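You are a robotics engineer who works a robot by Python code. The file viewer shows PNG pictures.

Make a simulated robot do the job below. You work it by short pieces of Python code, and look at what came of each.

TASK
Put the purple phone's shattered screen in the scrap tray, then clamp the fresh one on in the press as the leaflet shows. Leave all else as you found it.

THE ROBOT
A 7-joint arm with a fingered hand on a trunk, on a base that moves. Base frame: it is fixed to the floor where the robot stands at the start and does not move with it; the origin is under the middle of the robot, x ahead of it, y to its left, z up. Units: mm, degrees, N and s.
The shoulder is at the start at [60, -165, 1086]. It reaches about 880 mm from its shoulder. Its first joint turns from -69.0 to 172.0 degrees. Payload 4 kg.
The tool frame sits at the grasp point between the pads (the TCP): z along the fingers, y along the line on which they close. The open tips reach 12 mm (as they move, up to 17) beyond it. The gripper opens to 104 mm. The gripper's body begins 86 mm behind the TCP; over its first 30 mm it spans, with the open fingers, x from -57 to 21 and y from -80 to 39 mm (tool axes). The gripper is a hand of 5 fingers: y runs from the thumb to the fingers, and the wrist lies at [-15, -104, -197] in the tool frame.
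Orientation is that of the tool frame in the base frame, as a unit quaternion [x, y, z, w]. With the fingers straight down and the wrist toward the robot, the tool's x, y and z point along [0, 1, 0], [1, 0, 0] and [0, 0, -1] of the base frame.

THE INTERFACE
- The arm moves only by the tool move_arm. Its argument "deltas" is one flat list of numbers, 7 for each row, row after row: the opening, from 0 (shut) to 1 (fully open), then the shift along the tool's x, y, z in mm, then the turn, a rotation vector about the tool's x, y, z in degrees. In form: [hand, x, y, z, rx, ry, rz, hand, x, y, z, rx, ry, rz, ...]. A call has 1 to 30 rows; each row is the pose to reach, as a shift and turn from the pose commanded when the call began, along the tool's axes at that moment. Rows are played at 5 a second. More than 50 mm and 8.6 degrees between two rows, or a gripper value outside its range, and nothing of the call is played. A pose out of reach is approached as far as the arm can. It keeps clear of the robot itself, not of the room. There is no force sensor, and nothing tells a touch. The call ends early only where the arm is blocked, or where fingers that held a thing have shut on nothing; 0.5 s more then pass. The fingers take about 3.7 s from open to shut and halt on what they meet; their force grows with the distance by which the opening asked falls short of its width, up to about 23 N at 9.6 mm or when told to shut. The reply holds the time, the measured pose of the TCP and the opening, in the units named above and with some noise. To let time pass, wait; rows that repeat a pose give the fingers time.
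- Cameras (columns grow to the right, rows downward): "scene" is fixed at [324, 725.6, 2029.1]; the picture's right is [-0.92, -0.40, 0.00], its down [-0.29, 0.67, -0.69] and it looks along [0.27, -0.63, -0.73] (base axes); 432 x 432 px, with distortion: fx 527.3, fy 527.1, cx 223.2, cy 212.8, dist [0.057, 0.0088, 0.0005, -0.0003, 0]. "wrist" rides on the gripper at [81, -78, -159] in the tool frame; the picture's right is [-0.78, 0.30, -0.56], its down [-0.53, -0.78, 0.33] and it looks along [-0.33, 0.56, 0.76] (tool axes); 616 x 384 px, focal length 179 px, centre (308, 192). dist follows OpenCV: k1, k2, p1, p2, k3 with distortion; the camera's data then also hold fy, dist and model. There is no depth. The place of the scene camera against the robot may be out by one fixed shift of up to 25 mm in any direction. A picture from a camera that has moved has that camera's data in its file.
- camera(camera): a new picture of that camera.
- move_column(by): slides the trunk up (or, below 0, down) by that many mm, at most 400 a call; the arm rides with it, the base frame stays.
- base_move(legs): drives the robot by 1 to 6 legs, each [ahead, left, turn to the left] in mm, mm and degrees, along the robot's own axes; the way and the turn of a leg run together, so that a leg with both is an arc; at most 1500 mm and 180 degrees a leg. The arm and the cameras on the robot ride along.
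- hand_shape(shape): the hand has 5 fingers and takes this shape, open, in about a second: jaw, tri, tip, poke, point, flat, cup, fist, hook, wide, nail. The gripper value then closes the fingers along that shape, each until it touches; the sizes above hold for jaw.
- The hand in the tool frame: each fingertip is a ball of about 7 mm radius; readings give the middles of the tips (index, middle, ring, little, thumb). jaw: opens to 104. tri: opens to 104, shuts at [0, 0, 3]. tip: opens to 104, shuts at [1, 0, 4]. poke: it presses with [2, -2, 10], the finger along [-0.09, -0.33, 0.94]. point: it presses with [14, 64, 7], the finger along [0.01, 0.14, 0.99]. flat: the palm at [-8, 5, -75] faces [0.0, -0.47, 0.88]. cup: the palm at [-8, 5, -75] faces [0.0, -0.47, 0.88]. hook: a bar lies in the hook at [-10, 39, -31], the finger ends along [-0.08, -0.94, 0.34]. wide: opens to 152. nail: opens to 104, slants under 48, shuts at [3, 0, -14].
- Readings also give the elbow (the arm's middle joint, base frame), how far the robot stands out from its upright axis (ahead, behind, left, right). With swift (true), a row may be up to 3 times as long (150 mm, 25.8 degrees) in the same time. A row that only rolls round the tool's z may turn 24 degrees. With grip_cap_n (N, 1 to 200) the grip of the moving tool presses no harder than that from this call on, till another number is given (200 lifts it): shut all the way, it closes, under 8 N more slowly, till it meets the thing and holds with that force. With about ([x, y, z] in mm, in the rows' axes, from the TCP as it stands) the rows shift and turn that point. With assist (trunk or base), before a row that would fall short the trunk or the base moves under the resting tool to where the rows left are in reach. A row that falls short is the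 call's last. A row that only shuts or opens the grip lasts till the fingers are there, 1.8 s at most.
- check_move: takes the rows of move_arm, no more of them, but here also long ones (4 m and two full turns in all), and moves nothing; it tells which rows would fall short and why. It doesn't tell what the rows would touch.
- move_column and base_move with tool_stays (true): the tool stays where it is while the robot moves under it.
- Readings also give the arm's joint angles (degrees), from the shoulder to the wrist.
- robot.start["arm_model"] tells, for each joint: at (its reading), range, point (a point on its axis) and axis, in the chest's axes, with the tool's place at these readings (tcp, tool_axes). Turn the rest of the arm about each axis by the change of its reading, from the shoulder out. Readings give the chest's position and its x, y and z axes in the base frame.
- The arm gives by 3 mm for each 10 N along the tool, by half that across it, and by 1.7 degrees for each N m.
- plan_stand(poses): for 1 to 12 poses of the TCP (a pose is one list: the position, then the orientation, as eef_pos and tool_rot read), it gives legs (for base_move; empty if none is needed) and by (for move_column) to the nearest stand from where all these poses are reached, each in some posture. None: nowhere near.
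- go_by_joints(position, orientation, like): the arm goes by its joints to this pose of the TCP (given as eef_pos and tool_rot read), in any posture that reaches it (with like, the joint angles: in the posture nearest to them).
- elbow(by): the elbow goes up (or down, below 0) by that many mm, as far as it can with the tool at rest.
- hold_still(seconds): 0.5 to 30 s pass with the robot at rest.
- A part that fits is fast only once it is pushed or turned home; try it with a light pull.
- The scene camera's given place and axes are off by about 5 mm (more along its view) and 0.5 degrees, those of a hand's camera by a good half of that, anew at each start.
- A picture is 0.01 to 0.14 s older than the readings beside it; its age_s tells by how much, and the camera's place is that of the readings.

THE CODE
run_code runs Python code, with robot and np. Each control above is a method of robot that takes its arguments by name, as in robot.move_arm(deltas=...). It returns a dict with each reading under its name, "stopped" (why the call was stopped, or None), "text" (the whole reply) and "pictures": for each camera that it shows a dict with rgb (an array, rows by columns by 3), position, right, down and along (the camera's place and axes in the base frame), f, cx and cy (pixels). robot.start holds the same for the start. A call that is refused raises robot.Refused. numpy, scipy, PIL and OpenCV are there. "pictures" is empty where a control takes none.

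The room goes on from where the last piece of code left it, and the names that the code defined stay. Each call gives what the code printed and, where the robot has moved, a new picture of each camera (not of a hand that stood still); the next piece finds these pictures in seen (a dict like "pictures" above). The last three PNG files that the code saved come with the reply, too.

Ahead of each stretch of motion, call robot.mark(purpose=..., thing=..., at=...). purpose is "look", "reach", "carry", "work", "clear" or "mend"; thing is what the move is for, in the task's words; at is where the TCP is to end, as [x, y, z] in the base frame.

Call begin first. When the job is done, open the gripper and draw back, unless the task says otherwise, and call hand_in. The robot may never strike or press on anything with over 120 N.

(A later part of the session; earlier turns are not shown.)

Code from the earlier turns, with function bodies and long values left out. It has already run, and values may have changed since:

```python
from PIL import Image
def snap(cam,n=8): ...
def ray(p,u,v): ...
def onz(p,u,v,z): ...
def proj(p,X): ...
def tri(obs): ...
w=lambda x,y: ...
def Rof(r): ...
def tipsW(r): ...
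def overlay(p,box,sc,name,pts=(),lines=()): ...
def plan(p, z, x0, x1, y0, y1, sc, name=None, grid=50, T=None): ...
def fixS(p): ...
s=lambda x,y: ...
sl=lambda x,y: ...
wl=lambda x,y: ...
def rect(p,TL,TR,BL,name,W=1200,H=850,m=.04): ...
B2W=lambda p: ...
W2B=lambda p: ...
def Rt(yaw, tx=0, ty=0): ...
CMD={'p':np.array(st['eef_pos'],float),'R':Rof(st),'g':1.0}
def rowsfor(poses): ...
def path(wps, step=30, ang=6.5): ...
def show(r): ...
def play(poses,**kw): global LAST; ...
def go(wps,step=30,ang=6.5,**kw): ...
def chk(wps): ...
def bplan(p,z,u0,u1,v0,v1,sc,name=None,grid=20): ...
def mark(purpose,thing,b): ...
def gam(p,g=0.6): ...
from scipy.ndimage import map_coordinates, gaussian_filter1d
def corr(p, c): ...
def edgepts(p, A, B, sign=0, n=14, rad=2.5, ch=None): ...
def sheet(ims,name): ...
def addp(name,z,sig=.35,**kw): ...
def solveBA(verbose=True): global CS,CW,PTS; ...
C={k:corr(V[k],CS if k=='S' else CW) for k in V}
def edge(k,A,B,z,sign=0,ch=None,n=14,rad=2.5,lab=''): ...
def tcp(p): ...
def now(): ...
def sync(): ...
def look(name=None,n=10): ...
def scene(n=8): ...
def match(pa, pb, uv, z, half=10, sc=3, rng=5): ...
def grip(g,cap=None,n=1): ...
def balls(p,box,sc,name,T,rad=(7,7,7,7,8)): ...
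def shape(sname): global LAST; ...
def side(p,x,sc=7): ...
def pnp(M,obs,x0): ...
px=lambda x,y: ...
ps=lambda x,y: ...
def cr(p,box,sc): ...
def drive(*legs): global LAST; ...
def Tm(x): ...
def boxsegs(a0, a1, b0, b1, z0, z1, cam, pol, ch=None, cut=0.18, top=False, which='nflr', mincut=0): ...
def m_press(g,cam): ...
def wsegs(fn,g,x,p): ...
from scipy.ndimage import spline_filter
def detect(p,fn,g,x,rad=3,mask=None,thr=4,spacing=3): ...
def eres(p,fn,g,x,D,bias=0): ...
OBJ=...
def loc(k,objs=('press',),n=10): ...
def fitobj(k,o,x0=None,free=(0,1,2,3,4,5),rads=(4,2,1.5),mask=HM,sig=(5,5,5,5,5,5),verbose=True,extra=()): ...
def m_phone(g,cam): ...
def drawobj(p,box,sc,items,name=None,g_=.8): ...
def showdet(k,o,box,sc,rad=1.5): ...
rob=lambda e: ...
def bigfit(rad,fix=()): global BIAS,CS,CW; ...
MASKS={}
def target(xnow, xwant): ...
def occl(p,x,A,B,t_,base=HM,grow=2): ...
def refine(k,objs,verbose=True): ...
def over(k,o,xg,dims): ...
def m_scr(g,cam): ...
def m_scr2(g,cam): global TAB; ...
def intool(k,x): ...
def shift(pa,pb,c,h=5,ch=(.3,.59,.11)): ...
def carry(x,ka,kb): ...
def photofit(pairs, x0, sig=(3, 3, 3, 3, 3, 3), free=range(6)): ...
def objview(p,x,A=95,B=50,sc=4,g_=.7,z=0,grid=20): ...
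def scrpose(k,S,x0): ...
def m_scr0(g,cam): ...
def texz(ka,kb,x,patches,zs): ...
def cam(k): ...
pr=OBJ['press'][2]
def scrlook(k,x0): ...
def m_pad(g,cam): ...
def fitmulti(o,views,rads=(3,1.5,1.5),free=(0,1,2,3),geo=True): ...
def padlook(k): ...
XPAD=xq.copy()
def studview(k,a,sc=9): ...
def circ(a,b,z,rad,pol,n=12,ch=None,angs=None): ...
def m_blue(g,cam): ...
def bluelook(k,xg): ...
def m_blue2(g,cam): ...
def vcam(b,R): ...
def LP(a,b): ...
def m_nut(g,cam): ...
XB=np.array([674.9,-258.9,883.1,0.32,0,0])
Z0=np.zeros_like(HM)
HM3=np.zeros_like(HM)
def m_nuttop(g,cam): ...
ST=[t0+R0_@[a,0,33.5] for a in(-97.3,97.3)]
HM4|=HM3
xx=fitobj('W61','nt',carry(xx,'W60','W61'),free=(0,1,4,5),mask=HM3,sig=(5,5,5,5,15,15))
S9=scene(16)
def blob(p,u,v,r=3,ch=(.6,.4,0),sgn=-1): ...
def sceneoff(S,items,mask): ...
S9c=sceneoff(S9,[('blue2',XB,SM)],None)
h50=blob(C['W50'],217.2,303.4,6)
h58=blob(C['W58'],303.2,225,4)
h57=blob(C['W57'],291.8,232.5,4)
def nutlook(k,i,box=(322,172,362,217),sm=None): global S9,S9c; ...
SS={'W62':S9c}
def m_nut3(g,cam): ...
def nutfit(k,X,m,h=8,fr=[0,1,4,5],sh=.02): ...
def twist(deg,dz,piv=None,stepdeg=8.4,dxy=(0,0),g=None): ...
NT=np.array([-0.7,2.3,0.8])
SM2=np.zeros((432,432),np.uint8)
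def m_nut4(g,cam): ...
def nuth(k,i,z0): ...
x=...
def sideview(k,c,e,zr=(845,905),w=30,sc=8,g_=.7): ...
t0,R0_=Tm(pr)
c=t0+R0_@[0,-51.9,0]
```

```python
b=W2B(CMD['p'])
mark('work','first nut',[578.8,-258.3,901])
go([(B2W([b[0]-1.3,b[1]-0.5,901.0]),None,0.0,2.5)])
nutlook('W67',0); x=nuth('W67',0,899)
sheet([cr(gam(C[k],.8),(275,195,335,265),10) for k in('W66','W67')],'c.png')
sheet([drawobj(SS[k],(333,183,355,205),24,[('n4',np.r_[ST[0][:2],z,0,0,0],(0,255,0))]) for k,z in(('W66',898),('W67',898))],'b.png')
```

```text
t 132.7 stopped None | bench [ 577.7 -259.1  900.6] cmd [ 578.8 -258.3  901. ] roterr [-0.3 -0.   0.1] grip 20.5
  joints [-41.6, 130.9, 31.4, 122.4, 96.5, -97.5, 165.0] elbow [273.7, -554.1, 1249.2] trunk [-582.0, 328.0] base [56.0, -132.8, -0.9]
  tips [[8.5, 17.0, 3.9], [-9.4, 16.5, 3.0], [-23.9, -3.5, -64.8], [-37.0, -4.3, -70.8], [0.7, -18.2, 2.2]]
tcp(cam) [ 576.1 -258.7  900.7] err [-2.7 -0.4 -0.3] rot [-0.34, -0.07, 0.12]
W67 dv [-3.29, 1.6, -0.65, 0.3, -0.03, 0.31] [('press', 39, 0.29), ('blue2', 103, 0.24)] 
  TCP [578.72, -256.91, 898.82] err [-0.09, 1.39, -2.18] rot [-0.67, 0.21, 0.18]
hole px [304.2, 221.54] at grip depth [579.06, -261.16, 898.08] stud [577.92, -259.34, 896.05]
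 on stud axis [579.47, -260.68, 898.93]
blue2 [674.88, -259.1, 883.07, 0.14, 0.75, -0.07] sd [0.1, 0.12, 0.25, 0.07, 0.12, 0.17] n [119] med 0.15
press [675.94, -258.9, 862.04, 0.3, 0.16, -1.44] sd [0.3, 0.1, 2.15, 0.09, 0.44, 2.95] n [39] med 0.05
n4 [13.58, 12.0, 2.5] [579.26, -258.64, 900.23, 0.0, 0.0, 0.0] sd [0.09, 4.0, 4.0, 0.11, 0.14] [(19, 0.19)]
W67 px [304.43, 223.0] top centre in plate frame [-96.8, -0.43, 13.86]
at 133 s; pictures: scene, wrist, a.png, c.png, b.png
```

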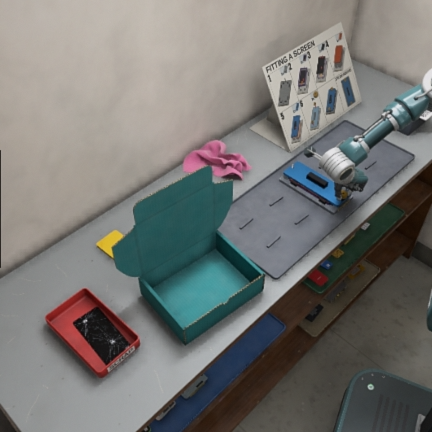

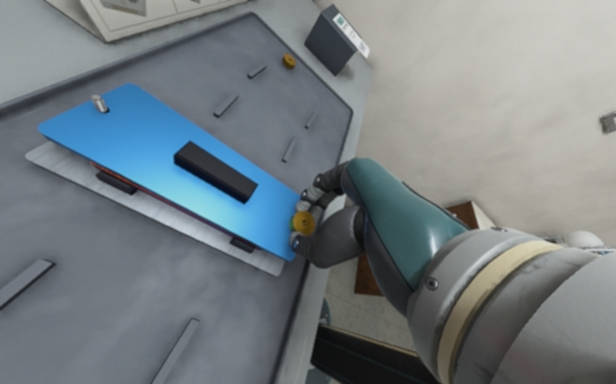

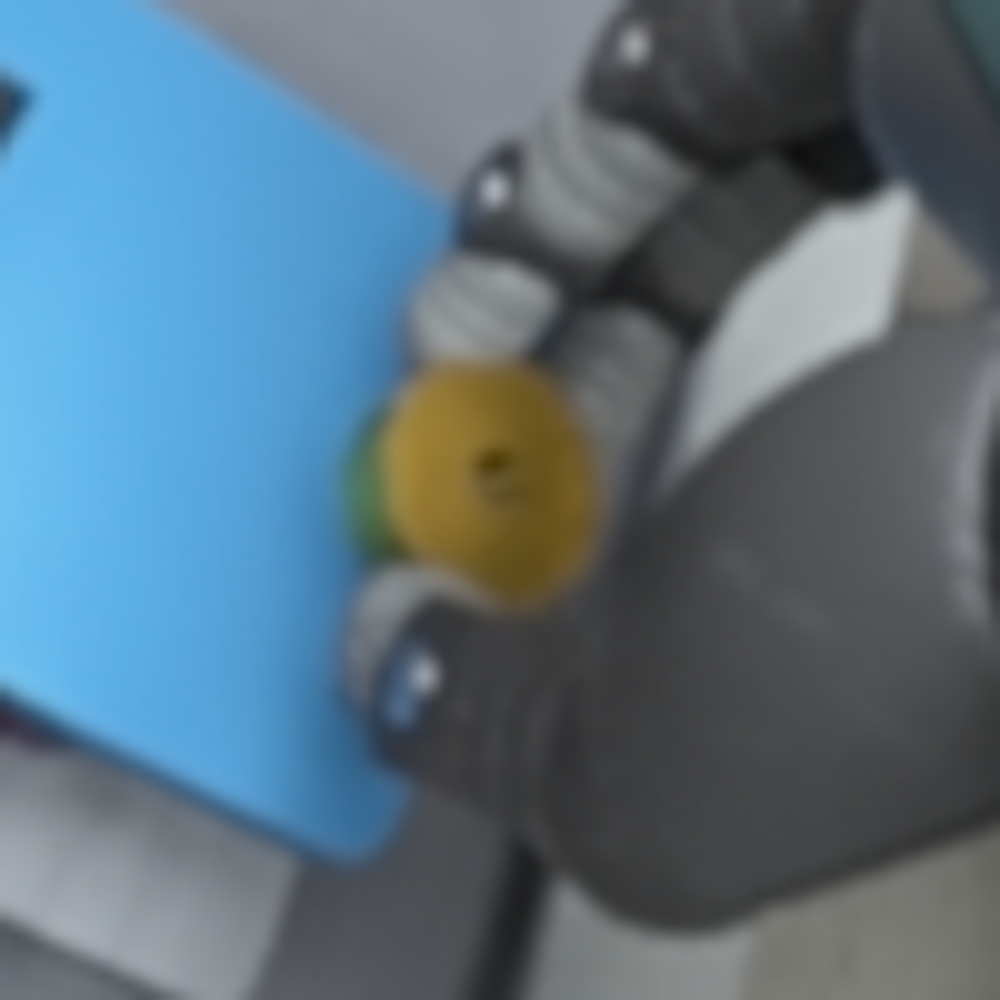

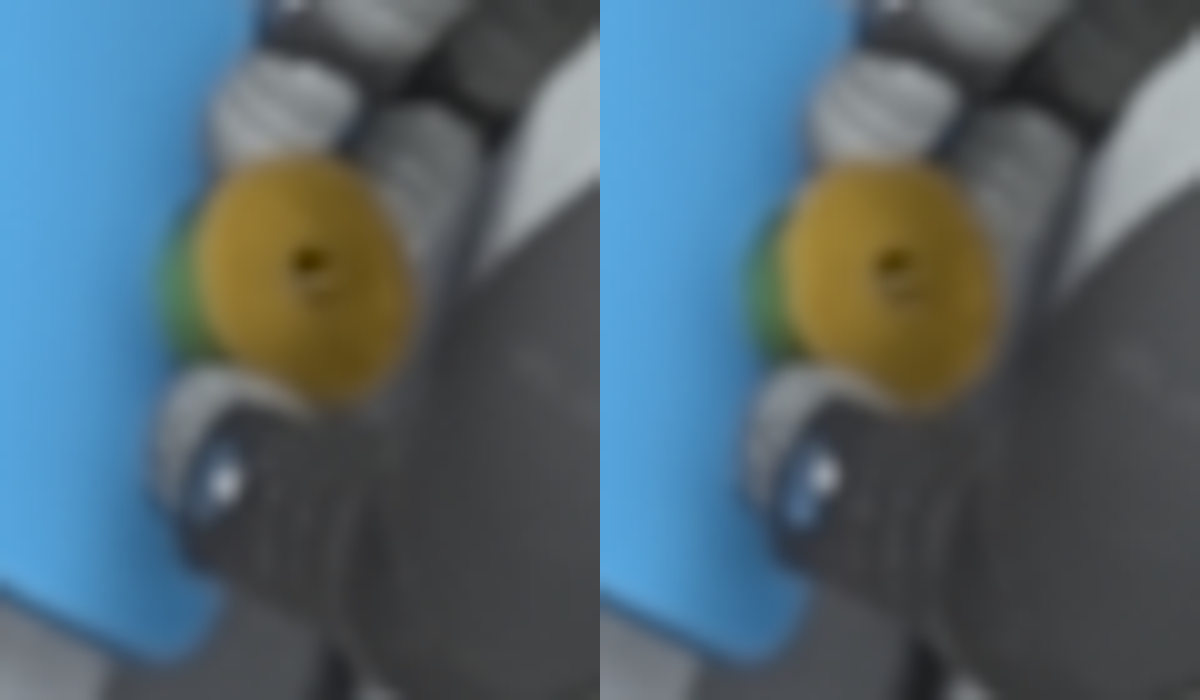

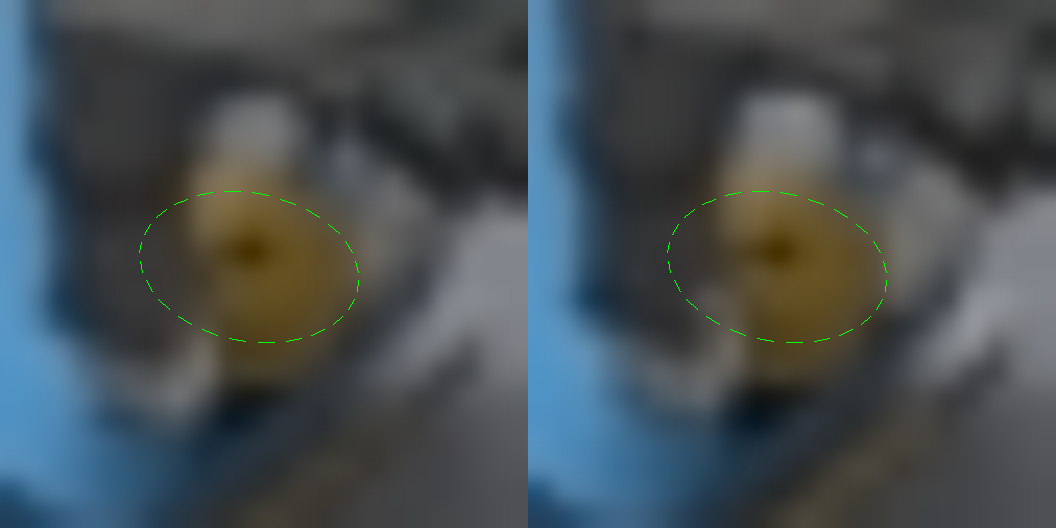

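```python
b=W2B(CMD['p'])
go([(B2W(b+[0,0,3.0]),None,0.0,1.5)])
nutlook('W68',0); x=nuth('W68',0,899)
sheet([cr(gam(C[k],.8),(275,195,335,265),10) for k in('W67','W68')],'c.png')
sheet([drawobj(SS[k],(325,180,355,215),20,[('n4',np.r_[ST[0][:2],z,0,0,0],(0,255,0))]) for k,z in(('W67',898),('W68',898))],'b.png')
def sdiff(a,b,box=(270,140,380,220),sc=10,name='a.png'):
    d=np.clip(128+4*(b['f32']-a['f32']),0,255).astype(np.uint8); Image.fromarray(d).crop(box).resize(((box[2]-box[0])*sc,(box[3]-box[1])*sc),Image.NEAREST).save(name)
sdiff(SS['W67'],SS['W68'])
```

```text
t 133.4 stopped None | bench [ 577.2 -260.3  901.4] cmd [ 578.8 -258.3  904. ] roterr [-0.5 -0.2  0.2] grip 20.4
  joints [-41.4, 131.0, 31.4, 122.3, 96.8, -97.6, 164.8] elbow [274.7, -550.3, 1249.0] trunk [-582.0, 328.0] base [56.0, -132.8, -0.9]
  tips [[8.5, 17.0, 3.9], [-8.5, 15.6, 3.4], [-23.9, -3.5, -64.8], [-37.0, -4.3, -70.8], [1.0, -17.8, 2.6]]
tcp(cam) [ 576.6 -258.2  900.6] err [-2.2  0.1 -3.4] rot [-0.29, -0.17, 0.18]
W68 dv [-2.44, 1.17, -0.94, 0.35, -0.01, 0.32] [('press', 39, 0.3), ('blue2', 103, 0.25)] 
  TCP [578.94, -257.01, 899.68] err [0.13, 1.3, -4.32] rot [-0.66, 0.12, 0.23]
hole px [304.6, 222.85] at grip depth [578.3, -260.18, 898.94] stud [577.92, -259.34, 896.05]
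 on stud axis [578.55, -259.9, 899.45]
blue2 [674.93, -259.1, 883.07, 0.16, 0.63, 0.09] sd [0.1, 0.12, 0.26, 0.06, 0.12, 0.18] n [119] med 0.15
press [676.09, -258.82, 862.55, 0.28, 0.22, -1.74] sd [0.31, 0.1, 2.19, 0.09, 0.45, 3.0] n [39] med 0.05
n4 [13.57, 12.0, 2.5] [579.2, -258.62, 900.04, 0.0, 0.0, 0.0] sd [0.09, 4.0, 4.0, 0.1, 0.15] [(19, 0.2)]
W68 px [304.06, 223.45] top centre in plate frame [-96.89, -0.36, 13.81]
at 133 s; pictures: scene, wrist, c.png, b.png, a.png
```

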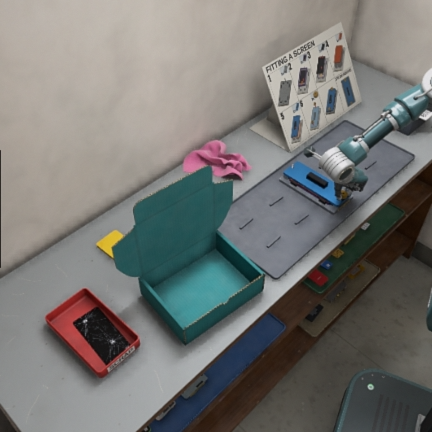

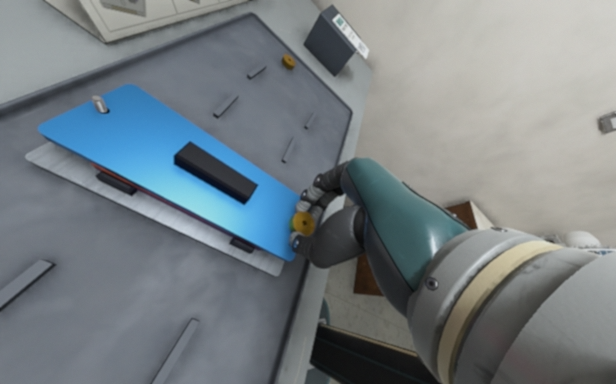

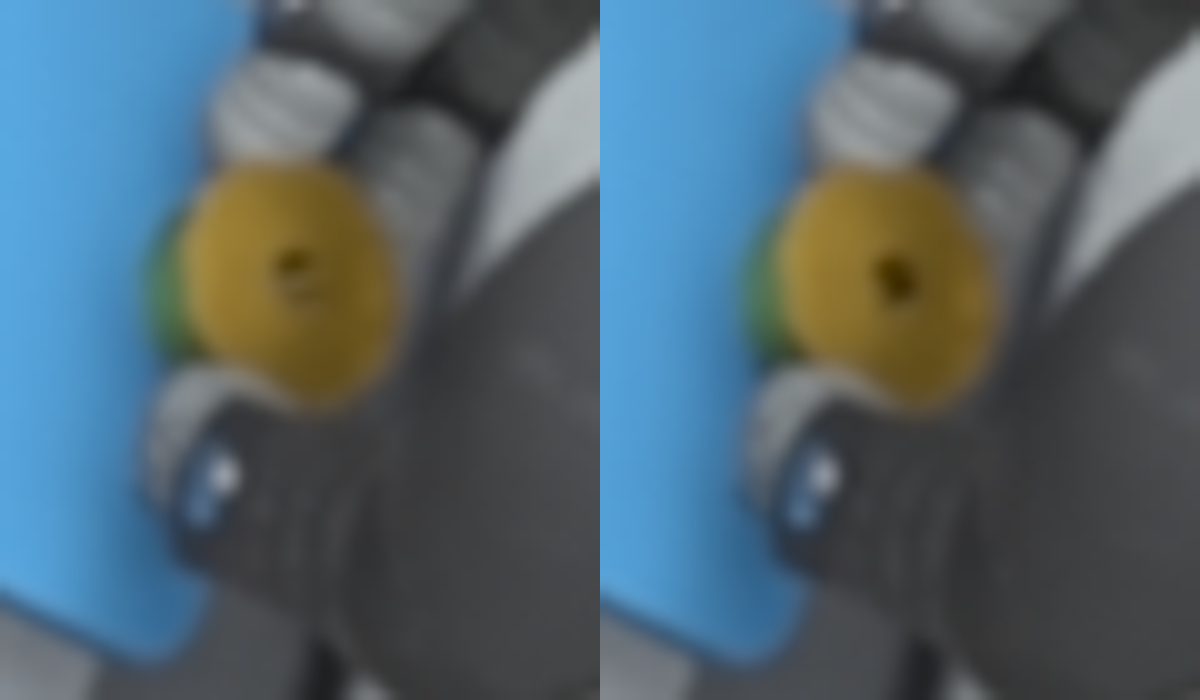

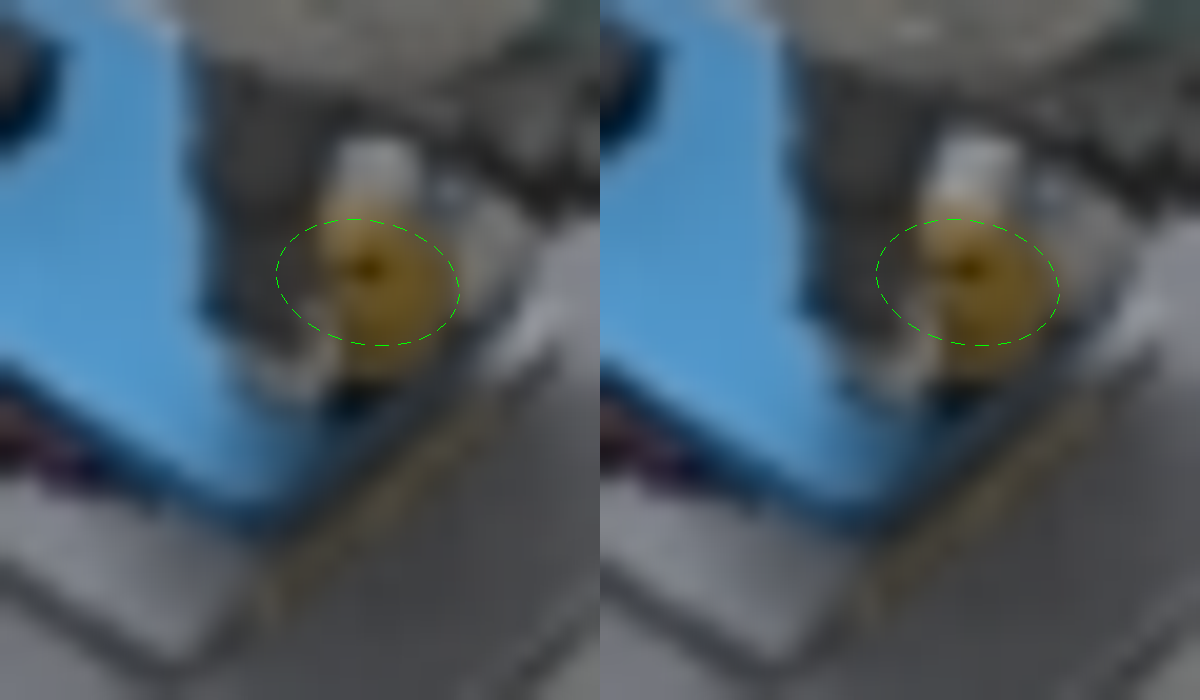

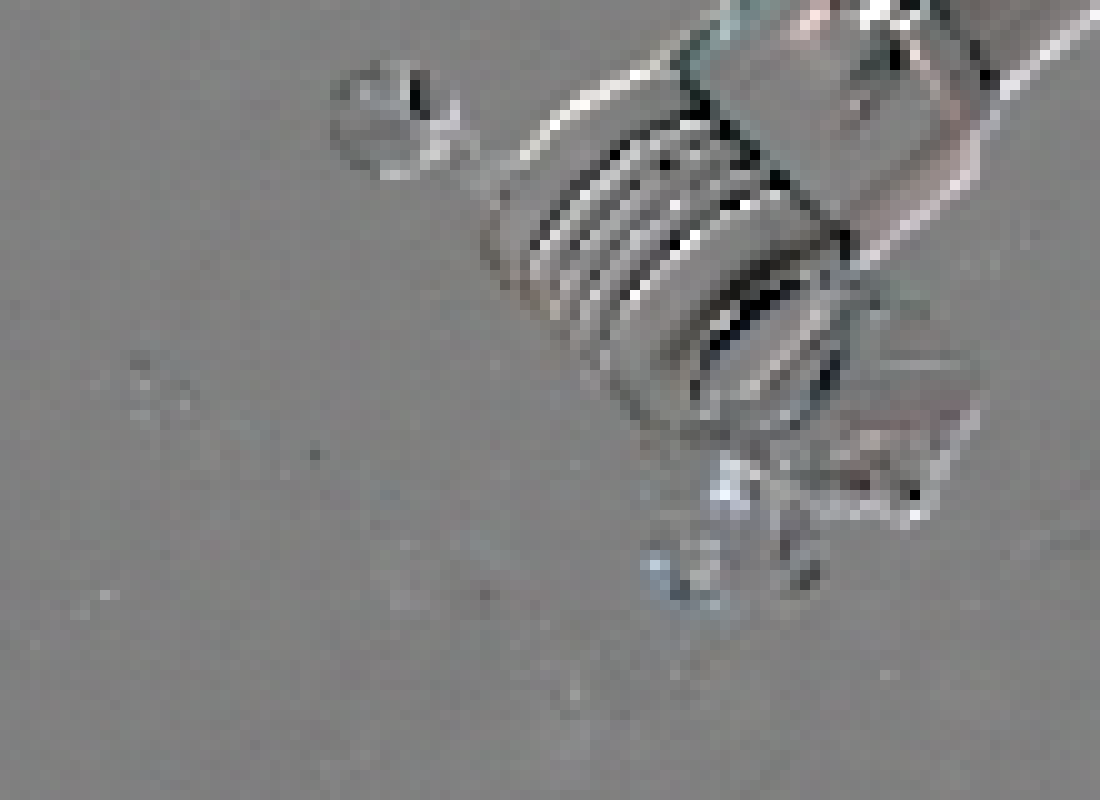

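```python
def facets(k,z,uv,angs=None,plot=None):
    p=C[k]; c=W2B(onz(p,*uv,z)); t,R=tcp(p); yv=W2B(R[:,1]); yaw=np.degrees(np.arctan2(yv[1],yv[0]))
    A=np.arange(-125,150,2.) if angs is None else angs; rr=np.arange(9,18,.05); I=spline_filter(p['f32']@np.array([1.,-.3,-.7])); out=[]
    for a in A:
        th=np.radians(a+yaw); q=proj(p,B2W(c+np.c_[rr*np.cos(th),rr*np.sin(th),0*rr]))-.5
        pr_=map_coordinates(I,[q[:,1],q[:,0]],prefilter=False); g=-gaussian_filter1d(pr_,6,order=1); j=np.argmax(g); w=np.clip(g-.4*g[j],0,None); out.append((w*rr).sum()/w.sum())
    out=np.array(out); hp=out-gaussian_filter1d(out,6); zc=(hp*np.exp(1j*12*np.radians(A))).mean()*2
    parts=[np.degrees(np.angle((hp*np.exp(1j*12*np.radians(A)))[s].mean()))/12 for s in np.array_split(np.arange(len(A)),3)]
    ph=np.degrees(np.angle(zc))/12
    print(k,'yaw',round(yaw,1),'amp',round(abs(zc),3),'vertex phase tool',round(ph%30,1),np.round(np.array(parts)%30,0),'bench',round((ph+yaw)%30,1))
facets('W50',866.6,h50,np.arange(0,360,2.)); facets('W57',866.6,h57); facets('W58',866.6,h58)
for k,z,uv in (('W60',880.5,(303.9,223.5)),('W61',917.4,(303.97,223.5)),('W63',908.3,(304.4,223.5)),('W64',900.5,(304.6,223.3)),('W65',898,(305.2,223.2)),('W66',897,(305.8,222.6)),('W67',897,(304.4,223)),('W68',897,(304.06,223.45))): facets(k,z,uv)
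def sharp(p,box,sc):
    f=p['f32']; from scipy.ndimage import gaussian_filter
    g=f+2.0*(f-gaussian_filter(f,(1,1,0))); return cr({'rgb':np.clip(255*(np.clip(g,0,255)/255)**.8,0,255).astype(np.uint8)},box,sc)
sheet([sharp(C[k],(287,206,322,241),12) for k in('W64','W65','W66','W68')],'a.png')
```

```text
W50 yaw 88.8 amp 0.241 vertex phase tool 1.0 [1. 1. 2.] bench 29.7
W57 yaw 45.2 amp 0.056 vertex phase tool 14.9 [17. 13. 14.] bench 0.2
W58 yaw 45.3 amp 0.057 vertex phase tool 14.2 [15. 13. 15.] bench 29.4
W60 yaw 45.2 amp 0.051 vertex phase tool 13.9 [10. 16. 13.] bench 29.1
W61 yaw 45.2 amp 0.125 vertex phase tool 7.5 [ 8. 28.  7.] bench 22.7
W63 yaw 45.2 amp 0.074 vertex phase tool 8.0 [10. 28.  7.] bench 23.2
W64 yaw -38.8 amp 0.09 vertex phase tool 12.2 [ 9. 12. 15.] bench 3.4
W65 yaw -38.8 amp 0.065 vertex phase tool 13.7 [10. 12. 19.] bench 5.0
W66 yaw -88.9 amp 0.049 vertex phase tool 15.0 [16.  2. 15.] bench 16.1
W67 yaw -89.0 amp 0.049 vertex phase tool 12.9 [14.  5. 13.] bench 13.9
W68 yaw -89.1 amp 0.054 vertex phase tool 13.6 [15. 11. 13.] bench 14.6
at 133 s; pictures: a.png
```

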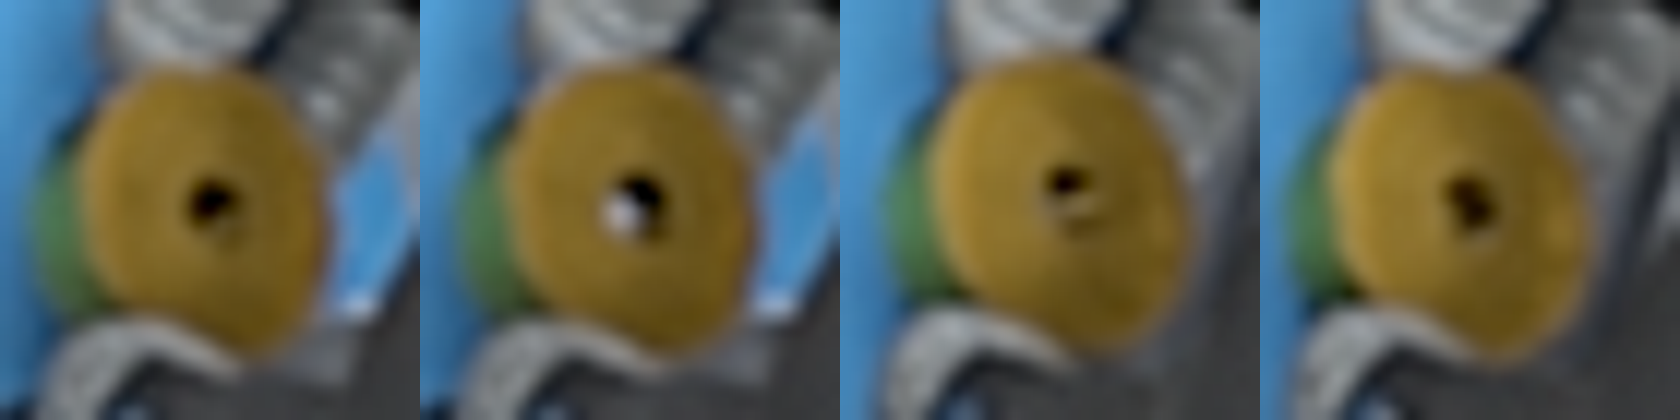

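```python
mark('work','first nut',[576.5,-262,899])
b=W2B(CMD['p'])
go([(B2W(b+[0,0,-4.5]),None,0.0)]); grip(0.40)
P_=twist(-150,-1.0,stepdeg=15,dxy=(0.1,0.4))
try: play(P_)
except robot.Refused as e:
    print('refused',e); play(twist(-150,-1.0,stepdeg=8.4,dxy=(0.1,0.4)))
nutlook('W69',0); x=nuth('W69',0,897); intool('W69',x); facets('W69',897,proj(C['W69'],B2W(x[:3]))[0])
```

```text
t 133.8 stopped None | bench [ 576.9 -259.4  899.7] cmd [ 578.8 -258.3  899.5] roterr [-0.4  0.1  0.1] grip 20.4
  joints [-41.7, 131.0, 31.4, 122.4, 96.6, -97.4, 165.2] elbow [274.2, -548.8, 1246.8] trunk [-582.0, 328.0] base [55.9, -132.8, -0.9]
  tips [[8.5, 17.0, 3.9], [-8.5, 15.6, 3.4], [-23.9, -3.5, -64.8], [-37.0, -4.3, -70.8], [1.0, -17.8, 2.6]]
t 135.4 stopped None | bench [ 578.3 -258.3  899.5] cmd [ 578.8 -258.3  899.5] roterr [-0.1 -0.1 -0. ] grip 41.4
  joints [-41.7, 131.0, 31.5, 122.1, 96.6, -97.2, 164.8] elbow [274.0, -551.3, 1244.7] trunk [-582.0, 328.0] base [56.0, -132.7, -0.9]
  tips [[8.5, 27.0, 4.3], [-9.0, 27.8, 3.7], [-25.1, -7.5, -56.4], [-37.0, -8.1, -61.1], [0.4, -28.2, 2.0]]
t 138.8 stopped None | bench [ 576.2 -262.1  898.6] cmd [ 576.5 -261.9  898.5] roterr [-0.2  0.2 -0.1] grip 41.6
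  joints [-15.1, 65.3, 33.7, 124.0, 90.7, -80.7, -17.7] elbow [88.8, -612.1, 952.6] trunk [-582.0, 328.0] base [55.9, -132.8, -0.9]
  tips [[8.5, 27.0, 4.3], [-9.0, 27.8, 3.7], [-24.8, -6.4, -55.2], [-37.0, -8.1, -61.1], [0.4, -28.2, 2.0]]
tcp(cam) [ 575.4 -262.4  896.9] err [-1.2 -0.5 -1.6] rot [-0.12, 0.1, -0.0]
W69 dv [0.27, -0.67, 0.31, 0.03, 0.02, 0.04] [('press', 22, 0.13), ('blue2', 4, 0.05)] 
  TCP [575.75, -261.6, 897.12] err [-0.78, 0.32, -1.38] rot [-0.17, 0.11, 0.02]
hole px [343.5, 339.06] at grip depth [606.39, -371.34, 896.36] stud [577.92, -259.34, 896.05]
 on stud axis [537.08, -332.81, 976.39]
blue2 [674.25, -257.46, 883.38, -1.03, 0.0, 0.32] sd [3.5, 3.32, 4.57, 2.43, 3.54, 4.21] n [7] med 0.07
press [675.76, -258.77, 862.27, 0.38, -0.46, -0.68] sd [0.64, 0.39, 4.21, 0.28, 2.65, 0.74] n [23] med 0.1
n4 [13.96, 12.0, 2.5] [580.05, -258.58, 897.28, 0.0, 0.0, 0.0] sd [0.09, 4.0, 4.0, 0.14, 0.11] [(21, 0.17)]
W69 px [306.68, 222.11] top centre in plate frame [-96.15, -3.41, 16.75]
in tool [-2.3  4.7 -0.1] [  1.3  -0.3 -29. ]
W69 yaw 61.1 amp 0.04 vertex phase tool 17.9 [14. 22. 21.] bench 19.0
at 139 s; pictures: scene, wrist, a.png, b.png
```

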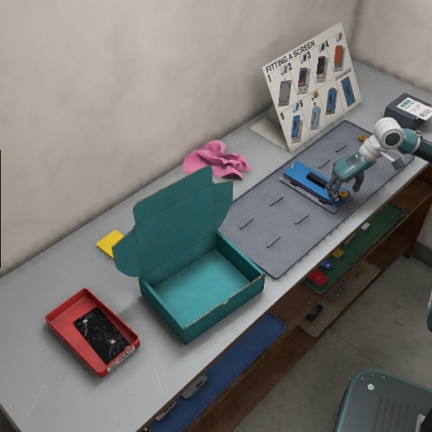

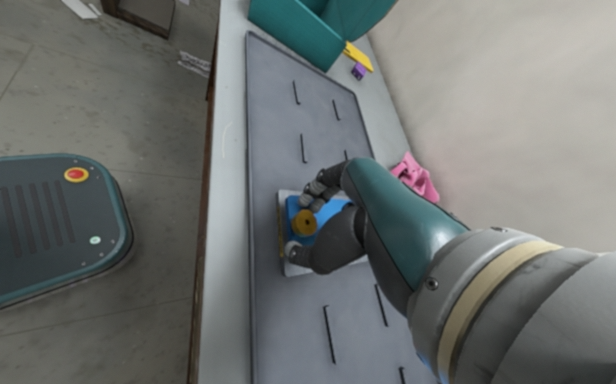

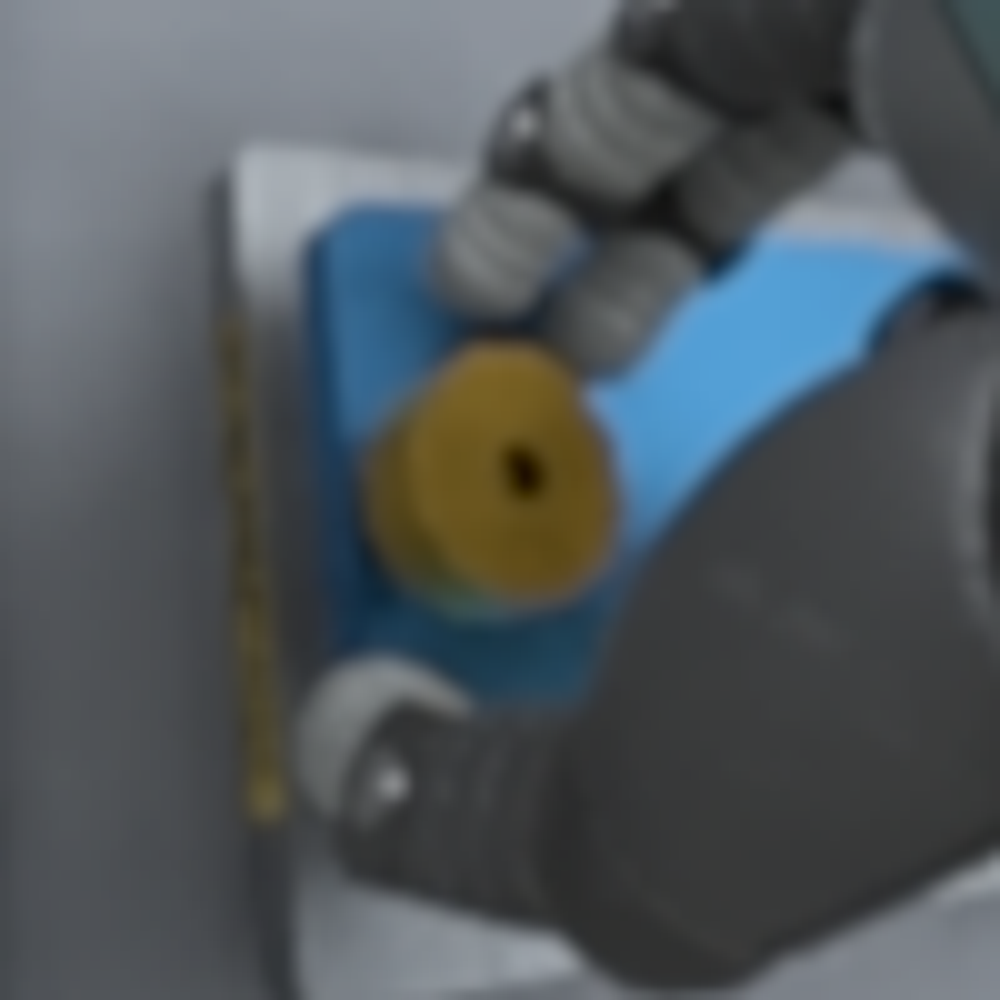

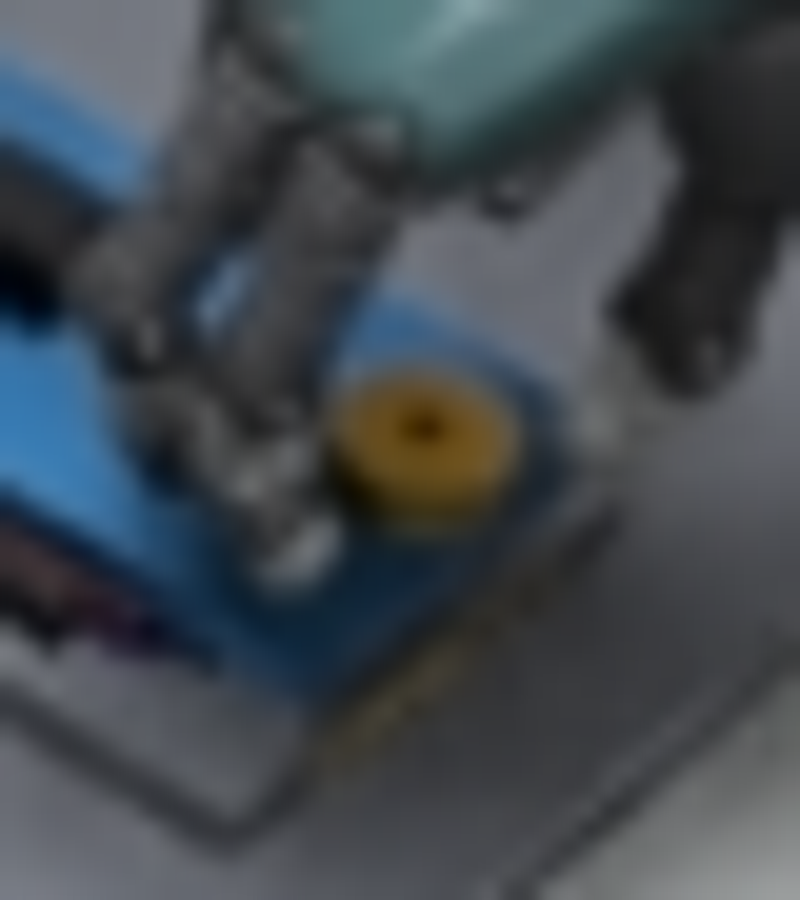

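```python
def nutlook(k,i,box=(322,172,362,217),z0=898,free=False):
    global S9,S9c
    look(k); MASKS[k,'blue2']=HM4; MASKS[k,'press']=occl(C[k],XB,107.3,38.2,8,base=HM4,grow=2)|occl(C[k],XPAD,81.5,37.8,6,base=HM4,grow=2)
    t,R=refine(k,['press','blue2']); S9=scene(24); S9c={**S9,'cx':S9['cx']+.36,'cy':S9['cy']-.09}; SS[k]=S9c
    OBJ['n4'][2]=np.r_[W2B(t+R@NT),0,0,0]; g,x=fitmulti('n4',[(C[k],HM3)],free=(0,1)); hw=proj(C[k],B2W(x[:3]))[0]; PX[k]=hw
    o,d=ray(C[k],*hw); s_=(B2W(ST[i])-o)[:2]@d[:2]/(d[:2]@d[:2]); print('px',hw.round(2).tolist(),'on stud axis',W2B(o+s_*d).round(2).tolist(),'stud',ST[i].round(2).tolist())
    facets(k,x[2],hw)
    cr(gam(C[k],.8),(255,175,355,275),9).save('a.png'); cr(S9,box,18).save('b.png')
PX={}
go([(CMD['p']+CMD['R']@[-0.5,1.2,-0.8],None,0.37)]); grip(0.0,cap=18)
NT=np.array([-0.8,2.5,-0.7])
play(twist(75,-1.0))
nutlook('W70',0); sdiff(SS['W69'],SS['W70'],name='c.png')
```

```text
t 140.1 stopped None | bench [ 577.2 -261.   899.6] cmd [ 577.5 -261.1  899.3] roterr [-0.2  0.2 -0.1] grip 39.5
  joints [-14.8, 65.7, 33.5, 123.9, 90.9, -80.6, -17.4] elbow [88.8, -611.6, 957.5] trunk [-582.0, 328.0] base [55.9, -132.8, -0.9]
  tips [[8.0, 25.9, 4.1], [-9.0, 26.2, 4.0], [-24.8, -6.4, -55.2], [-37.0, -8.1, -61.1], [0.4, -28.2, 2.0]]
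t 141.8 stopped None | bench [ 577.6 -261.4  899.3] cmd [ 577.5 -261.1  899.3] roterr [-0.2  0.1 -0.1] grip 18.5
  joints [-14.7, 65.7, 33.3, 123.8, 90.9, -80.4, -17.4] elbow [93.6, -615.8, 959.9] trunk [-582.0, 328.0] base [55.9, -132.8, -0.9]
  tips [[9.2, 15.4, 4.3], [-8.6, 16.0, 3.5], [-25.2, -6.8, -60.8], [-35.8, -6.7, -67.1], [0.4, -17.6, 3.1]]
t 144.2 stopped None | bench [ 577.7 -261.1  898.9] cmd [ 577.2 -258.   898.3] roterr [-0.2  0.   0.2] grip 17.8
  joints [-2.4, 92.3, 3.7, 142.3, 54.0, -87.2, 88.7] elbow [128.9, -635.9, 1097.5] trunk [-582.0, 328.0] base [56.0, -132.7, -0.8]
  tips [[9.8, 14.4, 4.4], [-8.6, 16.0, 3.5], [-25.3, -3.9, -65.9], [-37.1, -6.1, -69.2], [0.4, -17.6, 3.1]]
tcp(cam) [ 576.9 -259.3  898.2] err [-0.4 -1.4 -0.1] rot [-0.29, -0.0, 0.25]
W70 dv [-0.92, -0.46, 0.43, 0.05, -0.04, -0.12] [('press', 38, 0.11), ('blue2', 64, 0.08)] 
  TCP [577.53, -258.52, 897.51] err [0.29, -0.57, -0.81] rot [-0.26, -0.02, 0.12]
n4 [13.65, 12.0, 2.5] [579.26, -259.87, 898.26, 0.0, 0.0, 0.0] sd [0.09, 4.0, 4.0, 0.14, 0.11] [(19, 0.19)]
px [305.2, 223.55] on stud axis [578.63, -258.89, 899.84] stud [577.92, -259.34, 896.05]
W70 yaw -14.0 amp 0.096 vertex phase tool 14.8 [13. 11. 19.] bench 0.8
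at 144 s; pictures: scene, wrist, a.png, b.png, c.png
```

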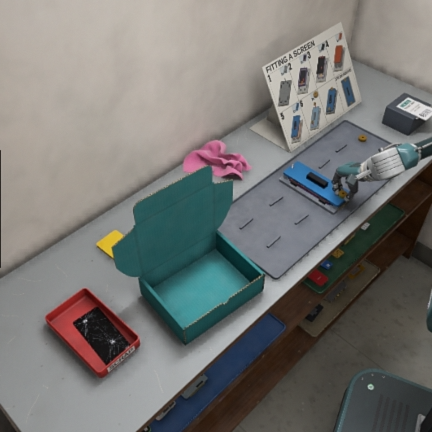

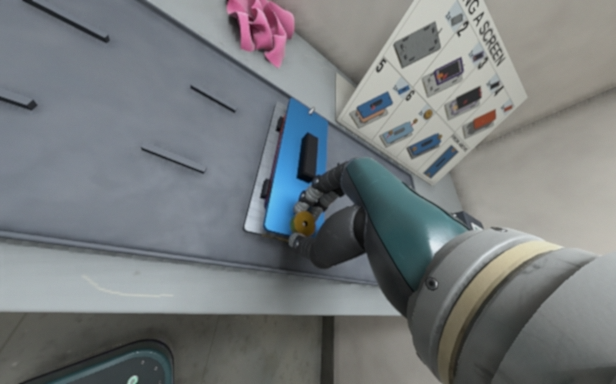

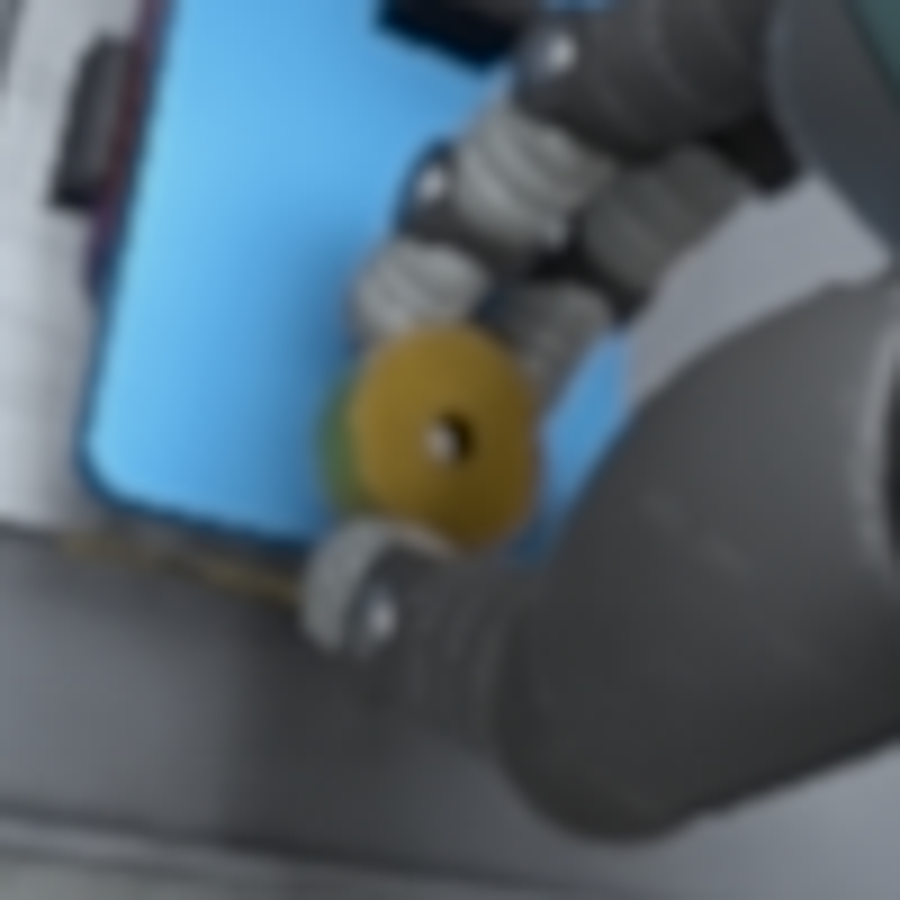

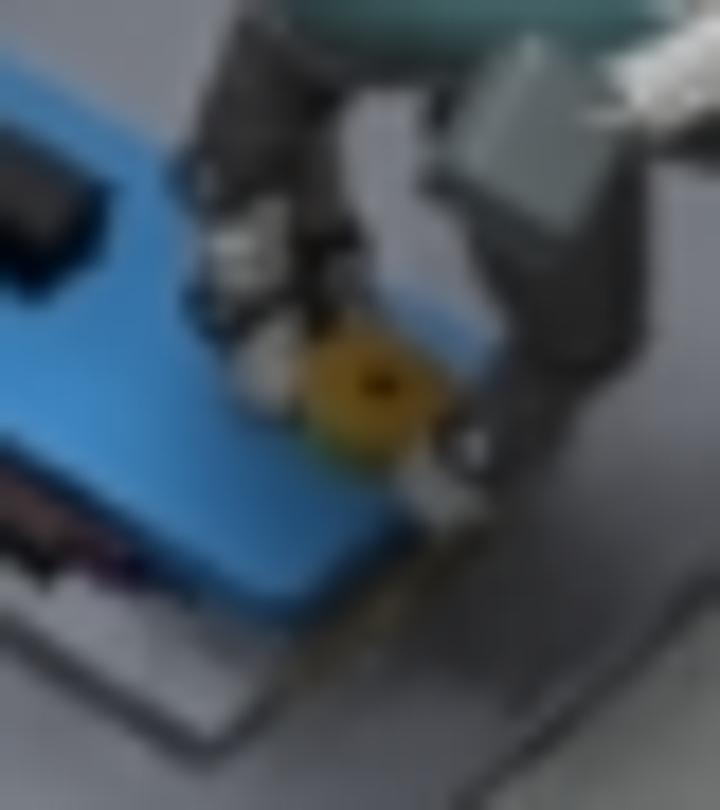

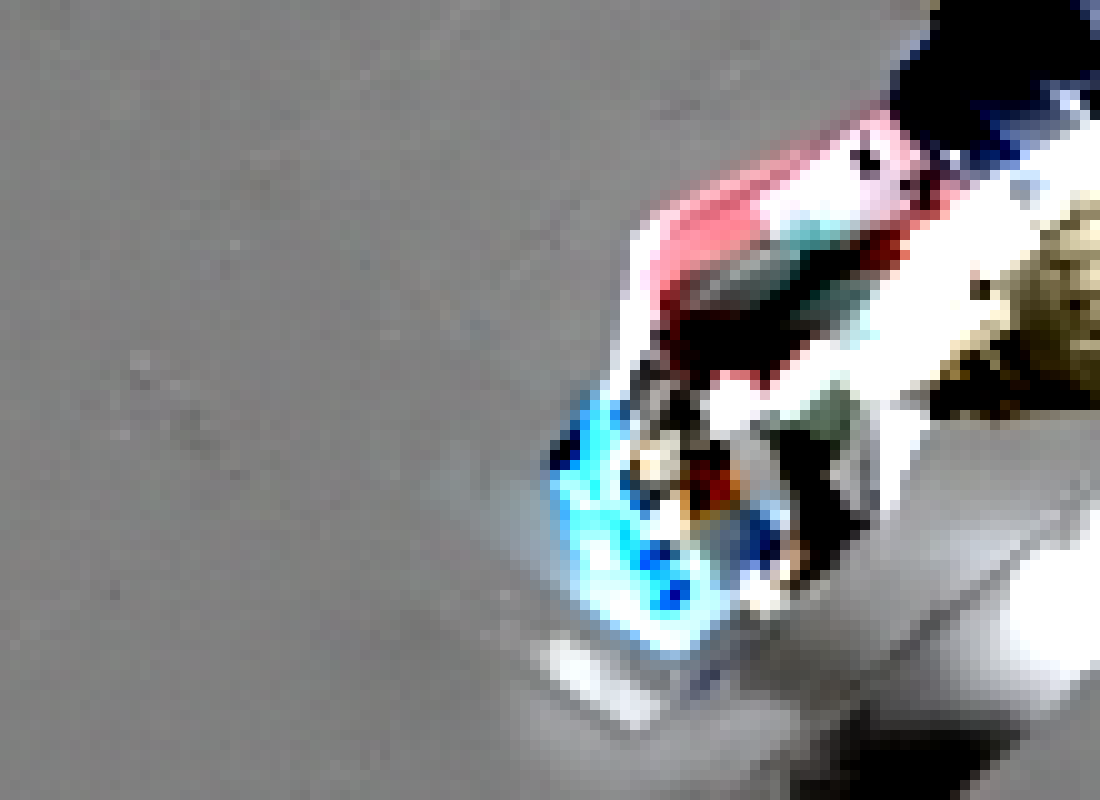

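```python
P_=twist(75,-1.5)
r=robot.check_move(deltas=rowsfor(P_)); print(r['text'].split('\n')[0])
if r['text'].startswith('every'):
    play(P_); nutlook('W71',0); x=nuth('W71',0,898)
    sheet([sharp(C[k],(282,201,327,246),10) for k in('W66','W67','W71')],'c.png')
    sheet([cr(SS[k],(333,183,355,205),24) for k in('W66','W71')],'b.png')
```

```text
every row is in reach
t 146.4 stopped None | bench [ 577.9 -259.4  897.9] cmd [ 580.2 -256.8  896.8] roterr [-0.4 -0.  -0.2] grip 18.5
  joints [-40.9, 132.6, 29.6, 122.0, 97.1, -95.6, 164.5] elbow [276.1, -542.7, 1255.9] trunk [-582.0, 328.0] base [55.9, -132.7, -0.9]
  tips [[8.6, 16.2, 2.9], [-9.8, 16.3, 3.4], [-25.3, -3.9, -65.9], [-37.1, -6.1, -69.2], [-0.4, -17.4, 1.9]]
tcp(cam) [ 577.5 -258.6  898.5] err [-2.8 -1.8  1.7] rot [-0.66, -0.01, -0.17]
W71 dv [-2.96, 1.78, -1.21, 0.33, -0.14, 0.3] [('press', 38, 0.32), ('blue2', 116, 0.25)] 
  TCP [580.24, -256.48, 897.04] err [0.02, 0.36, 0.22] rot [-0.93, 0.36, -0.17]
n4 [13.59, 12.0, 2.5] [578.74, -259.75, 897.81, 0.0, 0.0, 0.0] sd [0.08, 4.0, 4.0, 0.11, 0.13] [(19, 0.11)]
px [306.02, 222.85] on stud axis [578.59, -259.93, 897.49] stud [577.92, -259.34, 896.05]
W71 yaw -88.7 amp 0.051 vertex phase tool 17.6 [19.  6. 19.] bench 18.9
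blue2 [675.28, -259.02, 883.33, 0.16, 0.57, -0.04] sd [0.1, 0.12, 0.25, 0.07, 0.12, 0.17] n [118] med 0.15
press [676.36, -258.79, 862.53, 0.28, 0.11, -1.58] sd [0.3, 0.1, 2.11, 0.1, 0.44, 2.9] n [39] med 0.05
n4 [13.46, 12.0, 2.5] [579.4, -258.96, 899.2, 0.0, 0.0, 0.0] sd [0.08, 4.0, 4.0, 0.1, 0.13] [(19, 0.11)]
W71 px [306.04, 222.87] top centre in plate frame [-96.73, -0.49, 13.45]
at 146 s; pictures: scene, wrist, a.png, c.png, b.png
```

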